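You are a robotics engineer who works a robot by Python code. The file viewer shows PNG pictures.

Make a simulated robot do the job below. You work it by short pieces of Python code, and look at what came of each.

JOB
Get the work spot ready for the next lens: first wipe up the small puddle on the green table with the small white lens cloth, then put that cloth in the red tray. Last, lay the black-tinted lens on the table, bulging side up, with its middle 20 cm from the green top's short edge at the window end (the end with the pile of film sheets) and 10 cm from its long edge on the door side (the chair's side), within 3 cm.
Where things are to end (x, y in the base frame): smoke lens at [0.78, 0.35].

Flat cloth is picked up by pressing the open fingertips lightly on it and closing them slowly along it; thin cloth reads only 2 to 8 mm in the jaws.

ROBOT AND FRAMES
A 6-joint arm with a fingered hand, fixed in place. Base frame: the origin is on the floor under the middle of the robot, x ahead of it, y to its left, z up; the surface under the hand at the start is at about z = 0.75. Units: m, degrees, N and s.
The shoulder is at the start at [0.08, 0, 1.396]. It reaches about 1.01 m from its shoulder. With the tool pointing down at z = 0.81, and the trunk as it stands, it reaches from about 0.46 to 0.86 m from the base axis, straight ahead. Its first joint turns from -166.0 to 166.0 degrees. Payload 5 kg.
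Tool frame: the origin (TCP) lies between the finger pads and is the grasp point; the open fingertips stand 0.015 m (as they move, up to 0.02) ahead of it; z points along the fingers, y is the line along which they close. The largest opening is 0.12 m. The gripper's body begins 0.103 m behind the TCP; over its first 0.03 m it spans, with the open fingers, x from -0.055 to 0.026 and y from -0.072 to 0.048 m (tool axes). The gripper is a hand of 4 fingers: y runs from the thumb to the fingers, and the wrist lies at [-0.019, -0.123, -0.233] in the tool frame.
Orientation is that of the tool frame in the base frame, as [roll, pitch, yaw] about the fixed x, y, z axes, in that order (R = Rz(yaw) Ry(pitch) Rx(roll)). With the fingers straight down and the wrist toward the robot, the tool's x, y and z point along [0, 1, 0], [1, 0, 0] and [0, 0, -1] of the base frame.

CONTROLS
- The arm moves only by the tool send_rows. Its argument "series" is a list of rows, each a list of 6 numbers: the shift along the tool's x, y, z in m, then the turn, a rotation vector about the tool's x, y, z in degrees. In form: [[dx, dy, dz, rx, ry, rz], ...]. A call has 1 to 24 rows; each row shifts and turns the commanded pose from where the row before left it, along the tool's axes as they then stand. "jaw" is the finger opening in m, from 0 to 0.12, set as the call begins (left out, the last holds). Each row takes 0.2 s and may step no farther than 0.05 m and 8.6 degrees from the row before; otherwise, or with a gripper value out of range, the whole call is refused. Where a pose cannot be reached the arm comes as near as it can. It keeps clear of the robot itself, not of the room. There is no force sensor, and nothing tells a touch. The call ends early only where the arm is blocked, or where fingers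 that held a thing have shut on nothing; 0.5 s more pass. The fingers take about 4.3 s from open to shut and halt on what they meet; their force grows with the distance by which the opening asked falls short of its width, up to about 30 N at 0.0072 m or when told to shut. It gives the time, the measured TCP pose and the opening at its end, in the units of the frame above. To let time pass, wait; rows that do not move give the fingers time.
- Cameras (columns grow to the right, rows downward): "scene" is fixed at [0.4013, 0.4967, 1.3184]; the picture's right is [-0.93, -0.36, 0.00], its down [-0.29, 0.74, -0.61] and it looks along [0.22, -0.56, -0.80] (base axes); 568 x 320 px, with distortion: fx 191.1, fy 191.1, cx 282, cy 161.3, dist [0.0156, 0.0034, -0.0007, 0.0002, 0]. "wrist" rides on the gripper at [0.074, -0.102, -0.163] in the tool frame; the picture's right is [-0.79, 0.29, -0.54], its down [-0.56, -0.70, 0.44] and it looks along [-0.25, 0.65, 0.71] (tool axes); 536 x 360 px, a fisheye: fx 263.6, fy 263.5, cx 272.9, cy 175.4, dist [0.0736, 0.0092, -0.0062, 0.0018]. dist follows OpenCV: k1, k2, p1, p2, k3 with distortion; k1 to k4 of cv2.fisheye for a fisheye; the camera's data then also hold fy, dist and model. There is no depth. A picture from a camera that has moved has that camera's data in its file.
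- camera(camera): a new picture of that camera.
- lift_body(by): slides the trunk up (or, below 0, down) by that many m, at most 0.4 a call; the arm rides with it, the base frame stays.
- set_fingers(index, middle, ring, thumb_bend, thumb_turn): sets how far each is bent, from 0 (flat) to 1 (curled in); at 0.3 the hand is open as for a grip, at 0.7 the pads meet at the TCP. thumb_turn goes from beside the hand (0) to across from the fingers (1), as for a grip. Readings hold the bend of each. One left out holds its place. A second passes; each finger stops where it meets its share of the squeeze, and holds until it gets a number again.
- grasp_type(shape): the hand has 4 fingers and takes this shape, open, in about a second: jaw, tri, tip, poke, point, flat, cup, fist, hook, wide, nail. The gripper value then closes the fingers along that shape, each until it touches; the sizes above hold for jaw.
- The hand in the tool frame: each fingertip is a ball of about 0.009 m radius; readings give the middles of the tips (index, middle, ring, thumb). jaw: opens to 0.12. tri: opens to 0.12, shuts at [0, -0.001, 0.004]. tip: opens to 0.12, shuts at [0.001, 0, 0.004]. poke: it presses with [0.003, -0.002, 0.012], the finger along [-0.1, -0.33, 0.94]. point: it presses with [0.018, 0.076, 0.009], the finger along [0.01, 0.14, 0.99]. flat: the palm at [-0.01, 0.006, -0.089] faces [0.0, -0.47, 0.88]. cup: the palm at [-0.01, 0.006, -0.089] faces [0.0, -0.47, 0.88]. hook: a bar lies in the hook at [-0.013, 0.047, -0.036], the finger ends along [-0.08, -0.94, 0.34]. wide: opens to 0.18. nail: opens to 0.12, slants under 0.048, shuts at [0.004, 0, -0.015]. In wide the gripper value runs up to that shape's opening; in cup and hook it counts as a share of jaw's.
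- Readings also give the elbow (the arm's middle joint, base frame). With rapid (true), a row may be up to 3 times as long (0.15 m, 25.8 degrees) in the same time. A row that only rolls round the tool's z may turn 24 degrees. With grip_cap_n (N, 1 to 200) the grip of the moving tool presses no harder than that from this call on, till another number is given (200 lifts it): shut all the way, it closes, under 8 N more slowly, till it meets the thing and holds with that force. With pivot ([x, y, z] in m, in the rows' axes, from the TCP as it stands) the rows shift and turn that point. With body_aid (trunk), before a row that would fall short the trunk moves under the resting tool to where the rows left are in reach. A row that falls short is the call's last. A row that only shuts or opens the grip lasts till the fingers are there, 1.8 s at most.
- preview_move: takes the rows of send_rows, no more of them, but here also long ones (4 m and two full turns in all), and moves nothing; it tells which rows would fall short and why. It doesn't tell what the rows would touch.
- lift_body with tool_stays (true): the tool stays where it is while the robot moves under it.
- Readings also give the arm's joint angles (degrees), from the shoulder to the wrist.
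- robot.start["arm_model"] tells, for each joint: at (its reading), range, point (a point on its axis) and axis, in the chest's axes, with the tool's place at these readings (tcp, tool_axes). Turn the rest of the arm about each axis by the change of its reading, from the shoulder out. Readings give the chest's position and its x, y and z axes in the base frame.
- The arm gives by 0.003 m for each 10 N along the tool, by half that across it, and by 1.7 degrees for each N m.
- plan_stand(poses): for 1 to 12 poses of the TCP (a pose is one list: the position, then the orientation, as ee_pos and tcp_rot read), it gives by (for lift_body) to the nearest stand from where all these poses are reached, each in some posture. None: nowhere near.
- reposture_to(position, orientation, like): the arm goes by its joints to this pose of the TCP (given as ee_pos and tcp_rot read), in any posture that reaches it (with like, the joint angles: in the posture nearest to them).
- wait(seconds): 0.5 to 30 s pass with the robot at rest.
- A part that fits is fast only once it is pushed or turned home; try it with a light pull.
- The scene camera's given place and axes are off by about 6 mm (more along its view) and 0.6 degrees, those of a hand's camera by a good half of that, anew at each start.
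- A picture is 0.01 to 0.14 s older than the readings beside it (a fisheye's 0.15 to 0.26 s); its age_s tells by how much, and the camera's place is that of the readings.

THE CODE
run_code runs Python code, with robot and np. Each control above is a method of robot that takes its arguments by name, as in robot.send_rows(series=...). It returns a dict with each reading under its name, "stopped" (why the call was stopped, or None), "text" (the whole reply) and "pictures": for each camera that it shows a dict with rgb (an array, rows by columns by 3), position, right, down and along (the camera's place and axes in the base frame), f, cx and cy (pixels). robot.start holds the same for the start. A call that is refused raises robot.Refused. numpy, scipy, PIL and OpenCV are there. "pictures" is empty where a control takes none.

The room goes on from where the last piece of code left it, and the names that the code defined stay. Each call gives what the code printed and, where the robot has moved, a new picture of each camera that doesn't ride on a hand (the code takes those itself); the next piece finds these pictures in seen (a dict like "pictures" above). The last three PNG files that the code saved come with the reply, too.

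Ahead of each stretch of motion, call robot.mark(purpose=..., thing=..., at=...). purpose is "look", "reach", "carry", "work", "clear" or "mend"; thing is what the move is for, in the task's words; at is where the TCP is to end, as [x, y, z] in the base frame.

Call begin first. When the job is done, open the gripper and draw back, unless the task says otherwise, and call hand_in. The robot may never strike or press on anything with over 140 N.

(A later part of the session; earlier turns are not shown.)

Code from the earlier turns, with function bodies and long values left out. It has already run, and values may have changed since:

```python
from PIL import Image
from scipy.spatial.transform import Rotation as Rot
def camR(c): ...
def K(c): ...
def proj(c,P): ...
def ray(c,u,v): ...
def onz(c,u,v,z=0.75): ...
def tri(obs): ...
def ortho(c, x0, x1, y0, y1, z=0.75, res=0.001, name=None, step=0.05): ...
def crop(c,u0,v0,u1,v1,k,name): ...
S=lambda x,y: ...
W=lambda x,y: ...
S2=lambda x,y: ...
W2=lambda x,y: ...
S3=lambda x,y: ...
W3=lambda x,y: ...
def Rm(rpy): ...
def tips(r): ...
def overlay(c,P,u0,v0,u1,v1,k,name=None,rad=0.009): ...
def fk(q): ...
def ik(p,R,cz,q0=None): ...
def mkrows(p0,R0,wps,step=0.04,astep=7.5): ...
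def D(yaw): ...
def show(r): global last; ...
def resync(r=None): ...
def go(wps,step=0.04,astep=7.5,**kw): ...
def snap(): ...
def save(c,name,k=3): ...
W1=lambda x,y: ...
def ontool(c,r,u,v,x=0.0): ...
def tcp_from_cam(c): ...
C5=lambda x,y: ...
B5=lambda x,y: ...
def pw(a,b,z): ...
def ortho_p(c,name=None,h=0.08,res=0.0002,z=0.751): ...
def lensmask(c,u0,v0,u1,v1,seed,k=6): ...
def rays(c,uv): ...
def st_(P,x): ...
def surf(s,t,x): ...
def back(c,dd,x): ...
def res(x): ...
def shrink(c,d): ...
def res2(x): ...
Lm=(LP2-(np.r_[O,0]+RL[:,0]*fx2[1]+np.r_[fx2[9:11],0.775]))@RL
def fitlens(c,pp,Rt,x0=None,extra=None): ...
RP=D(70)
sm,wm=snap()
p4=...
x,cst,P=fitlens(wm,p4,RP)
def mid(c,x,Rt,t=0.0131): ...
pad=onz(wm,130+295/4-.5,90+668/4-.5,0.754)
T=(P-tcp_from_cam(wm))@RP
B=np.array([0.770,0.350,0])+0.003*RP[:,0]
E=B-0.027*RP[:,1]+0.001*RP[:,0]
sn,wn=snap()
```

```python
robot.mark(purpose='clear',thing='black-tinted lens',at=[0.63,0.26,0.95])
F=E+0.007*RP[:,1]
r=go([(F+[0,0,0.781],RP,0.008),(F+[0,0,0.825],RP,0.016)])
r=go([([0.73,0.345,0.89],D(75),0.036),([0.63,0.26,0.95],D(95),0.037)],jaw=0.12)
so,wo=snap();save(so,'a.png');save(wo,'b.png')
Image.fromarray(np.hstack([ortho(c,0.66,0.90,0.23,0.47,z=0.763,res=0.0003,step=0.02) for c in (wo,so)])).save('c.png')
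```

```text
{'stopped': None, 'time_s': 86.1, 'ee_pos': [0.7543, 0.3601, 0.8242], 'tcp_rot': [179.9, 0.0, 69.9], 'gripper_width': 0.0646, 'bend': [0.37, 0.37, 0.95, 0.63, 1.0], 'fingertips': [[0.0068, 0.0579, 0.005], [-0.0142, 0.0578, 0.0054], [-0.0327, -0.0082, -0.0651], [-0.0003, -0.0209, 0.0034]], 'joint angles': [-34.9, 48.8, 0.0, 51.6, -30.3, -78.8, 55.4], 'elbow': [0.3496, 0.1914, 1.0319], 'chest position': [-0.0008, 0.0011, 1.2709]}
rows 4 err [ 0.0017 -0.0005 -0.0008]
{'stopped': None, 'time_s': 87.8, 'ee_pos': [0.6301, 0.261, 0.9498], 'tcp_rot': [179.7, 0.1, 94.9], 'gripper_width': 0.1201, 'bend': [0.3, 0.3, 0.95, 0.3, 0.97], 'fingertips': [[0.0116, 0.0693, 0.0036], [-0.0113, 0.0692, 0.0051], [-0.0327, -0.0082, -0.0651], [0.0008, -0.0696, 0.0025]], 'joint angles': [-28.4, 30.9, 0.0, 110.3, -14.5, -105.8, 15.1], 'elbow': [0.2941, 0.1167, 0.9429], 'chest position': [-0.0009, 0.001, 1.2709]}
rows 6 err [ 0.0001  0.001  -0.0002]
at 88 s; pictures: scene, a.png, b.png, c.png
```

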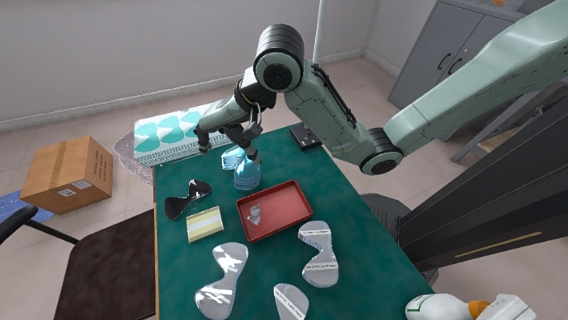

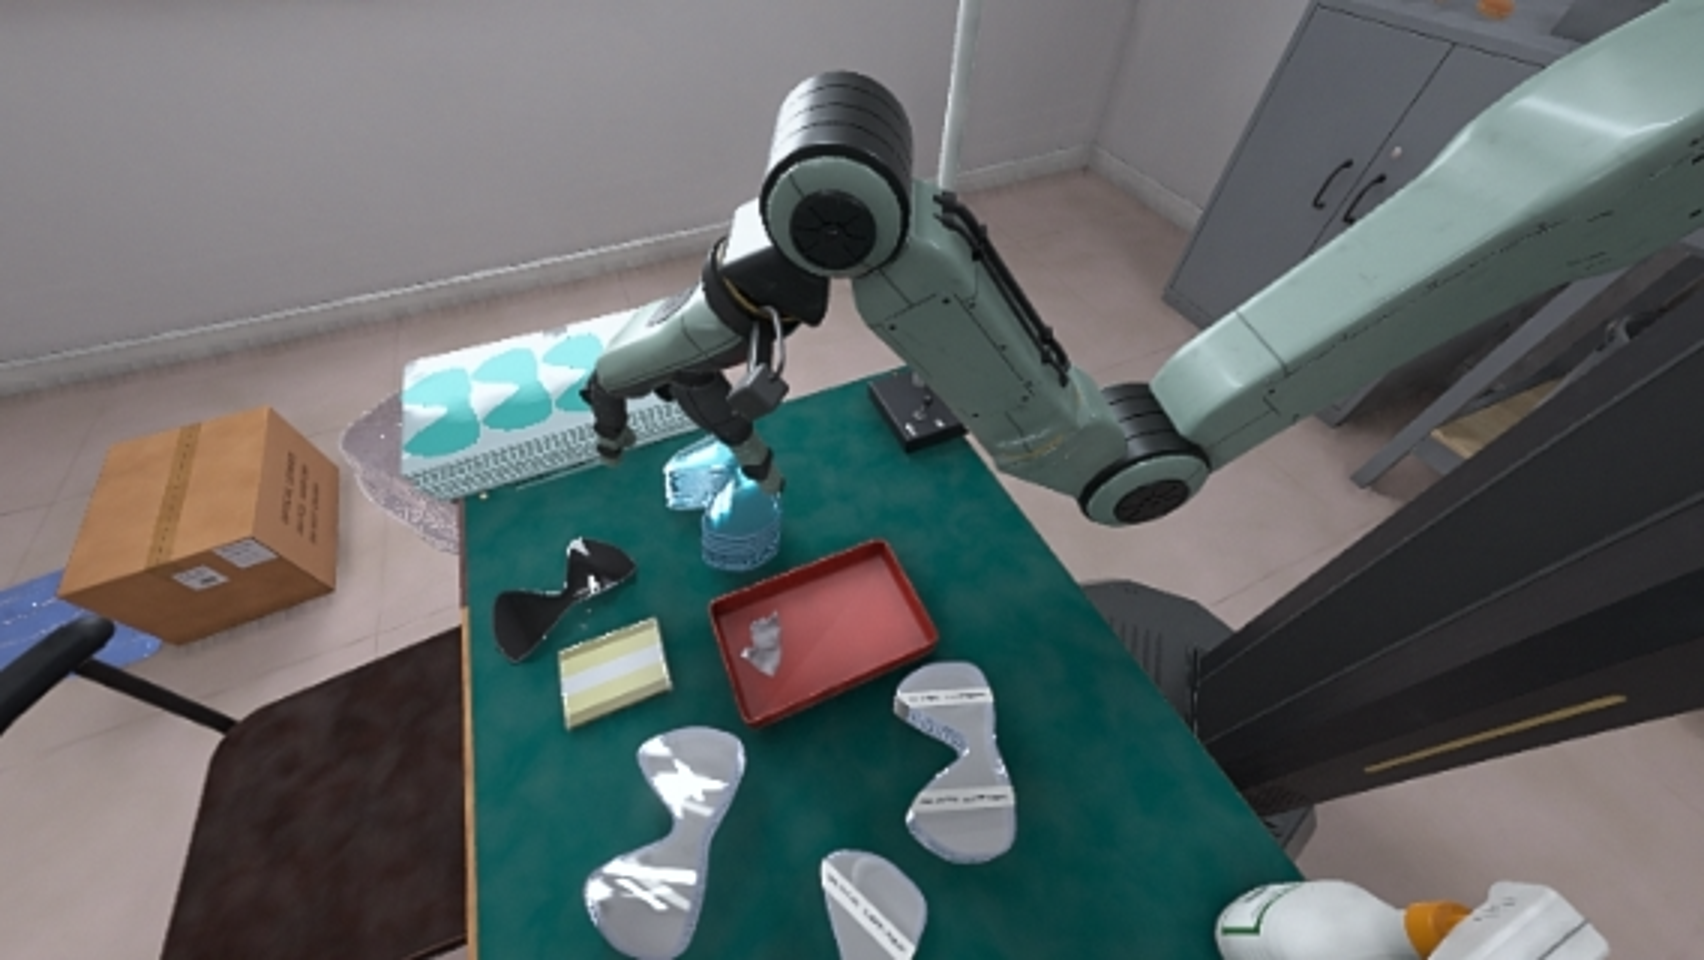

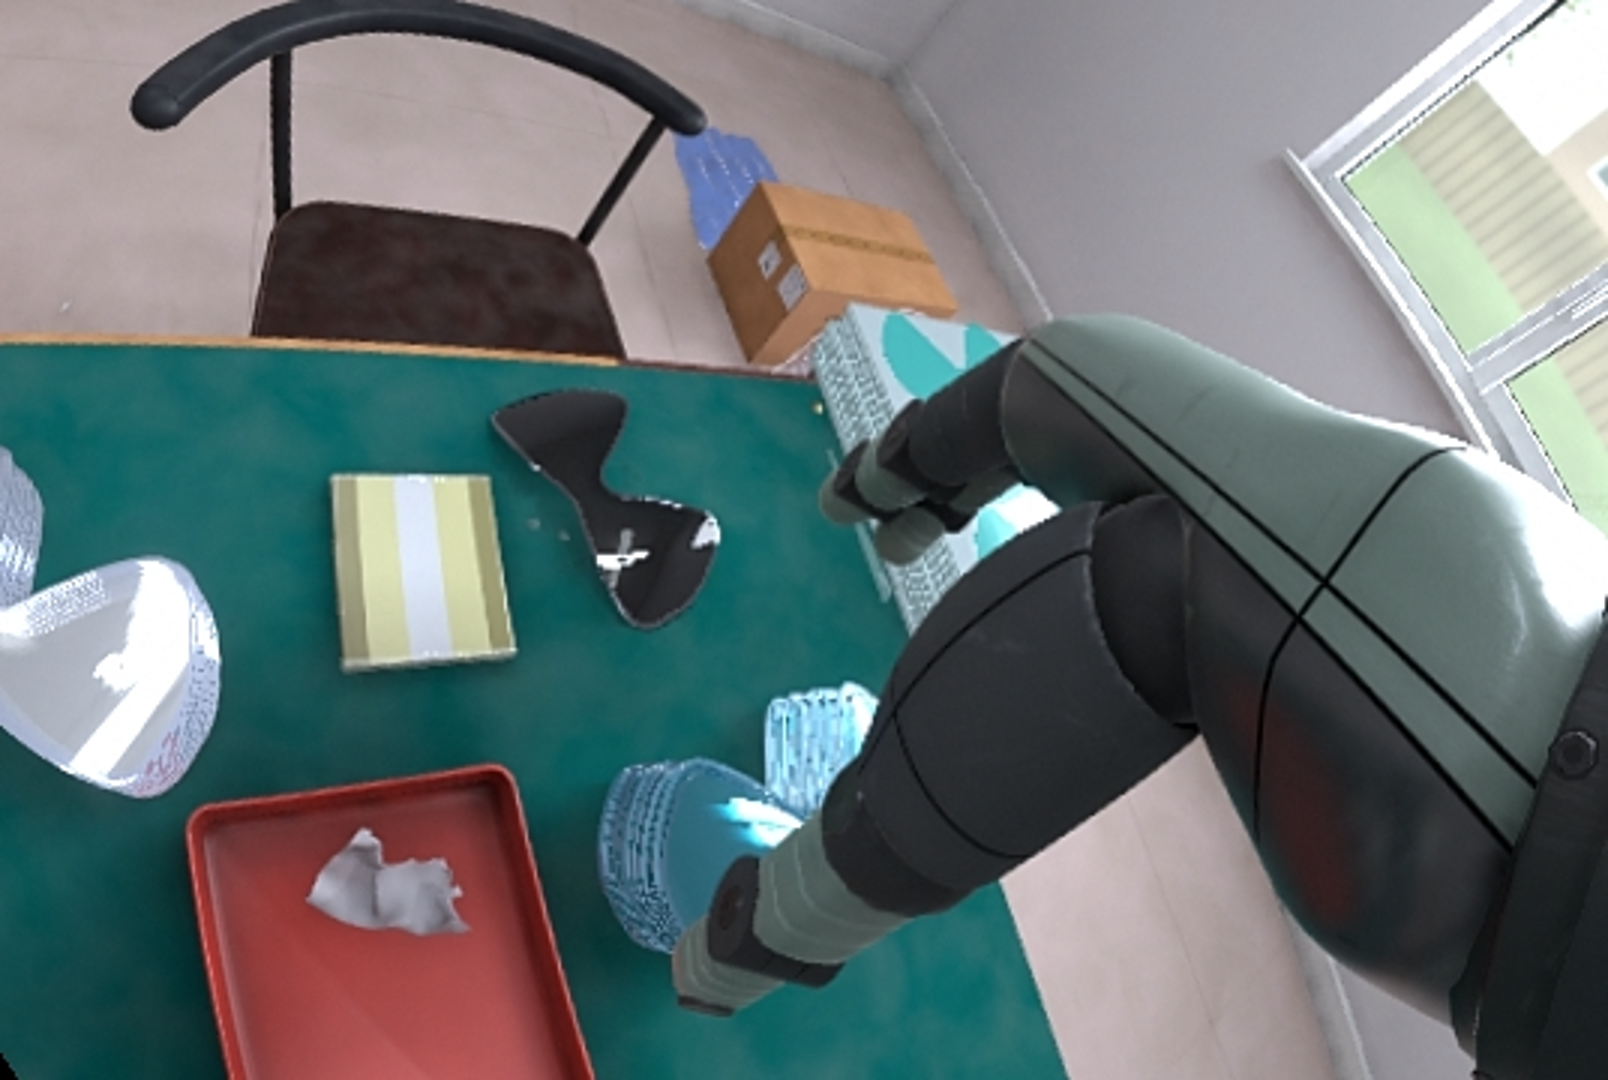

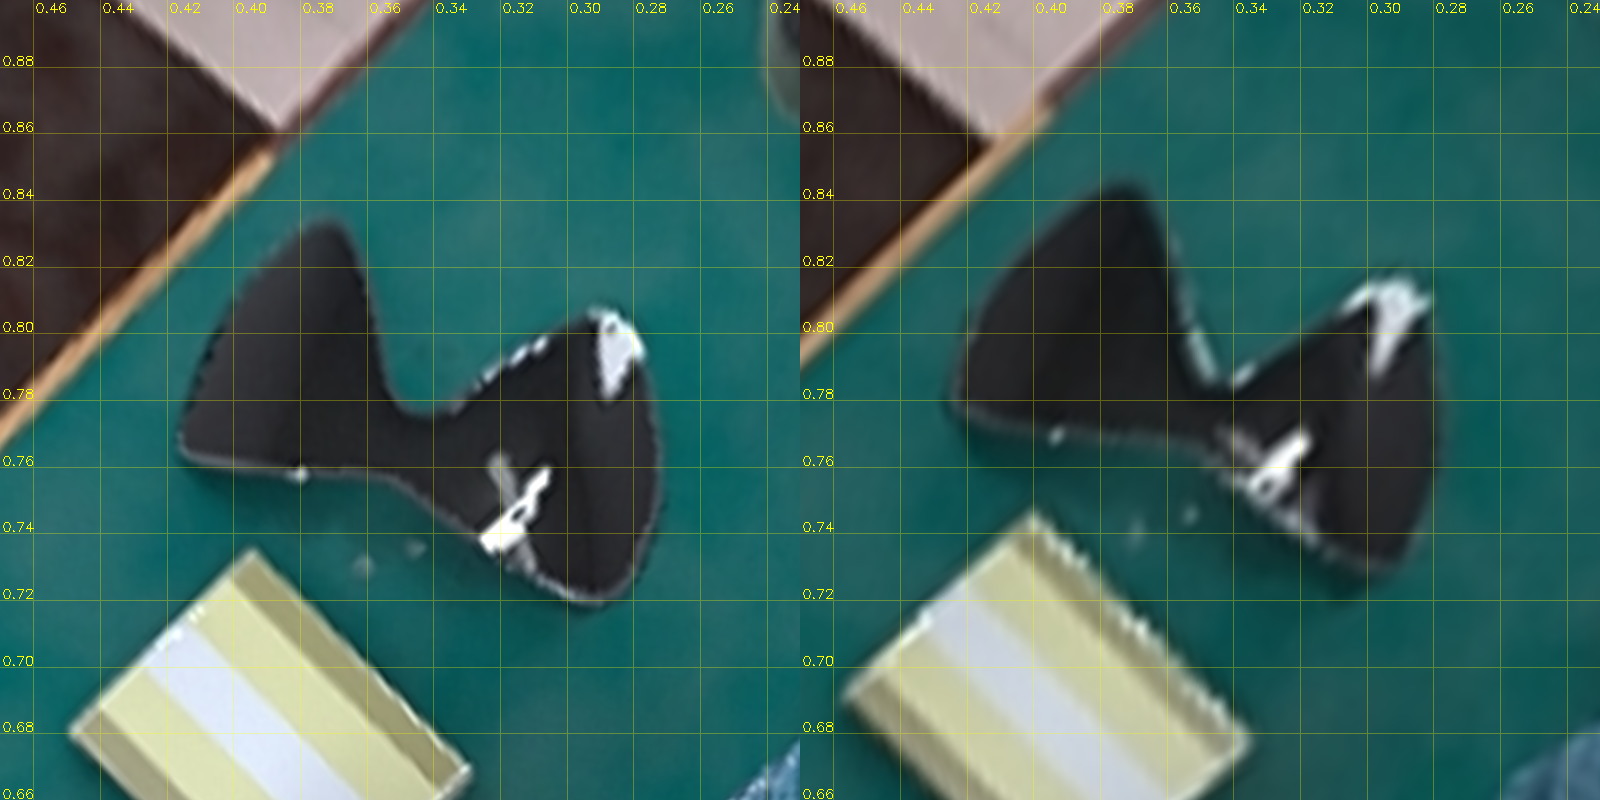

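Request:
hand_in()

```text
Handed in.
```

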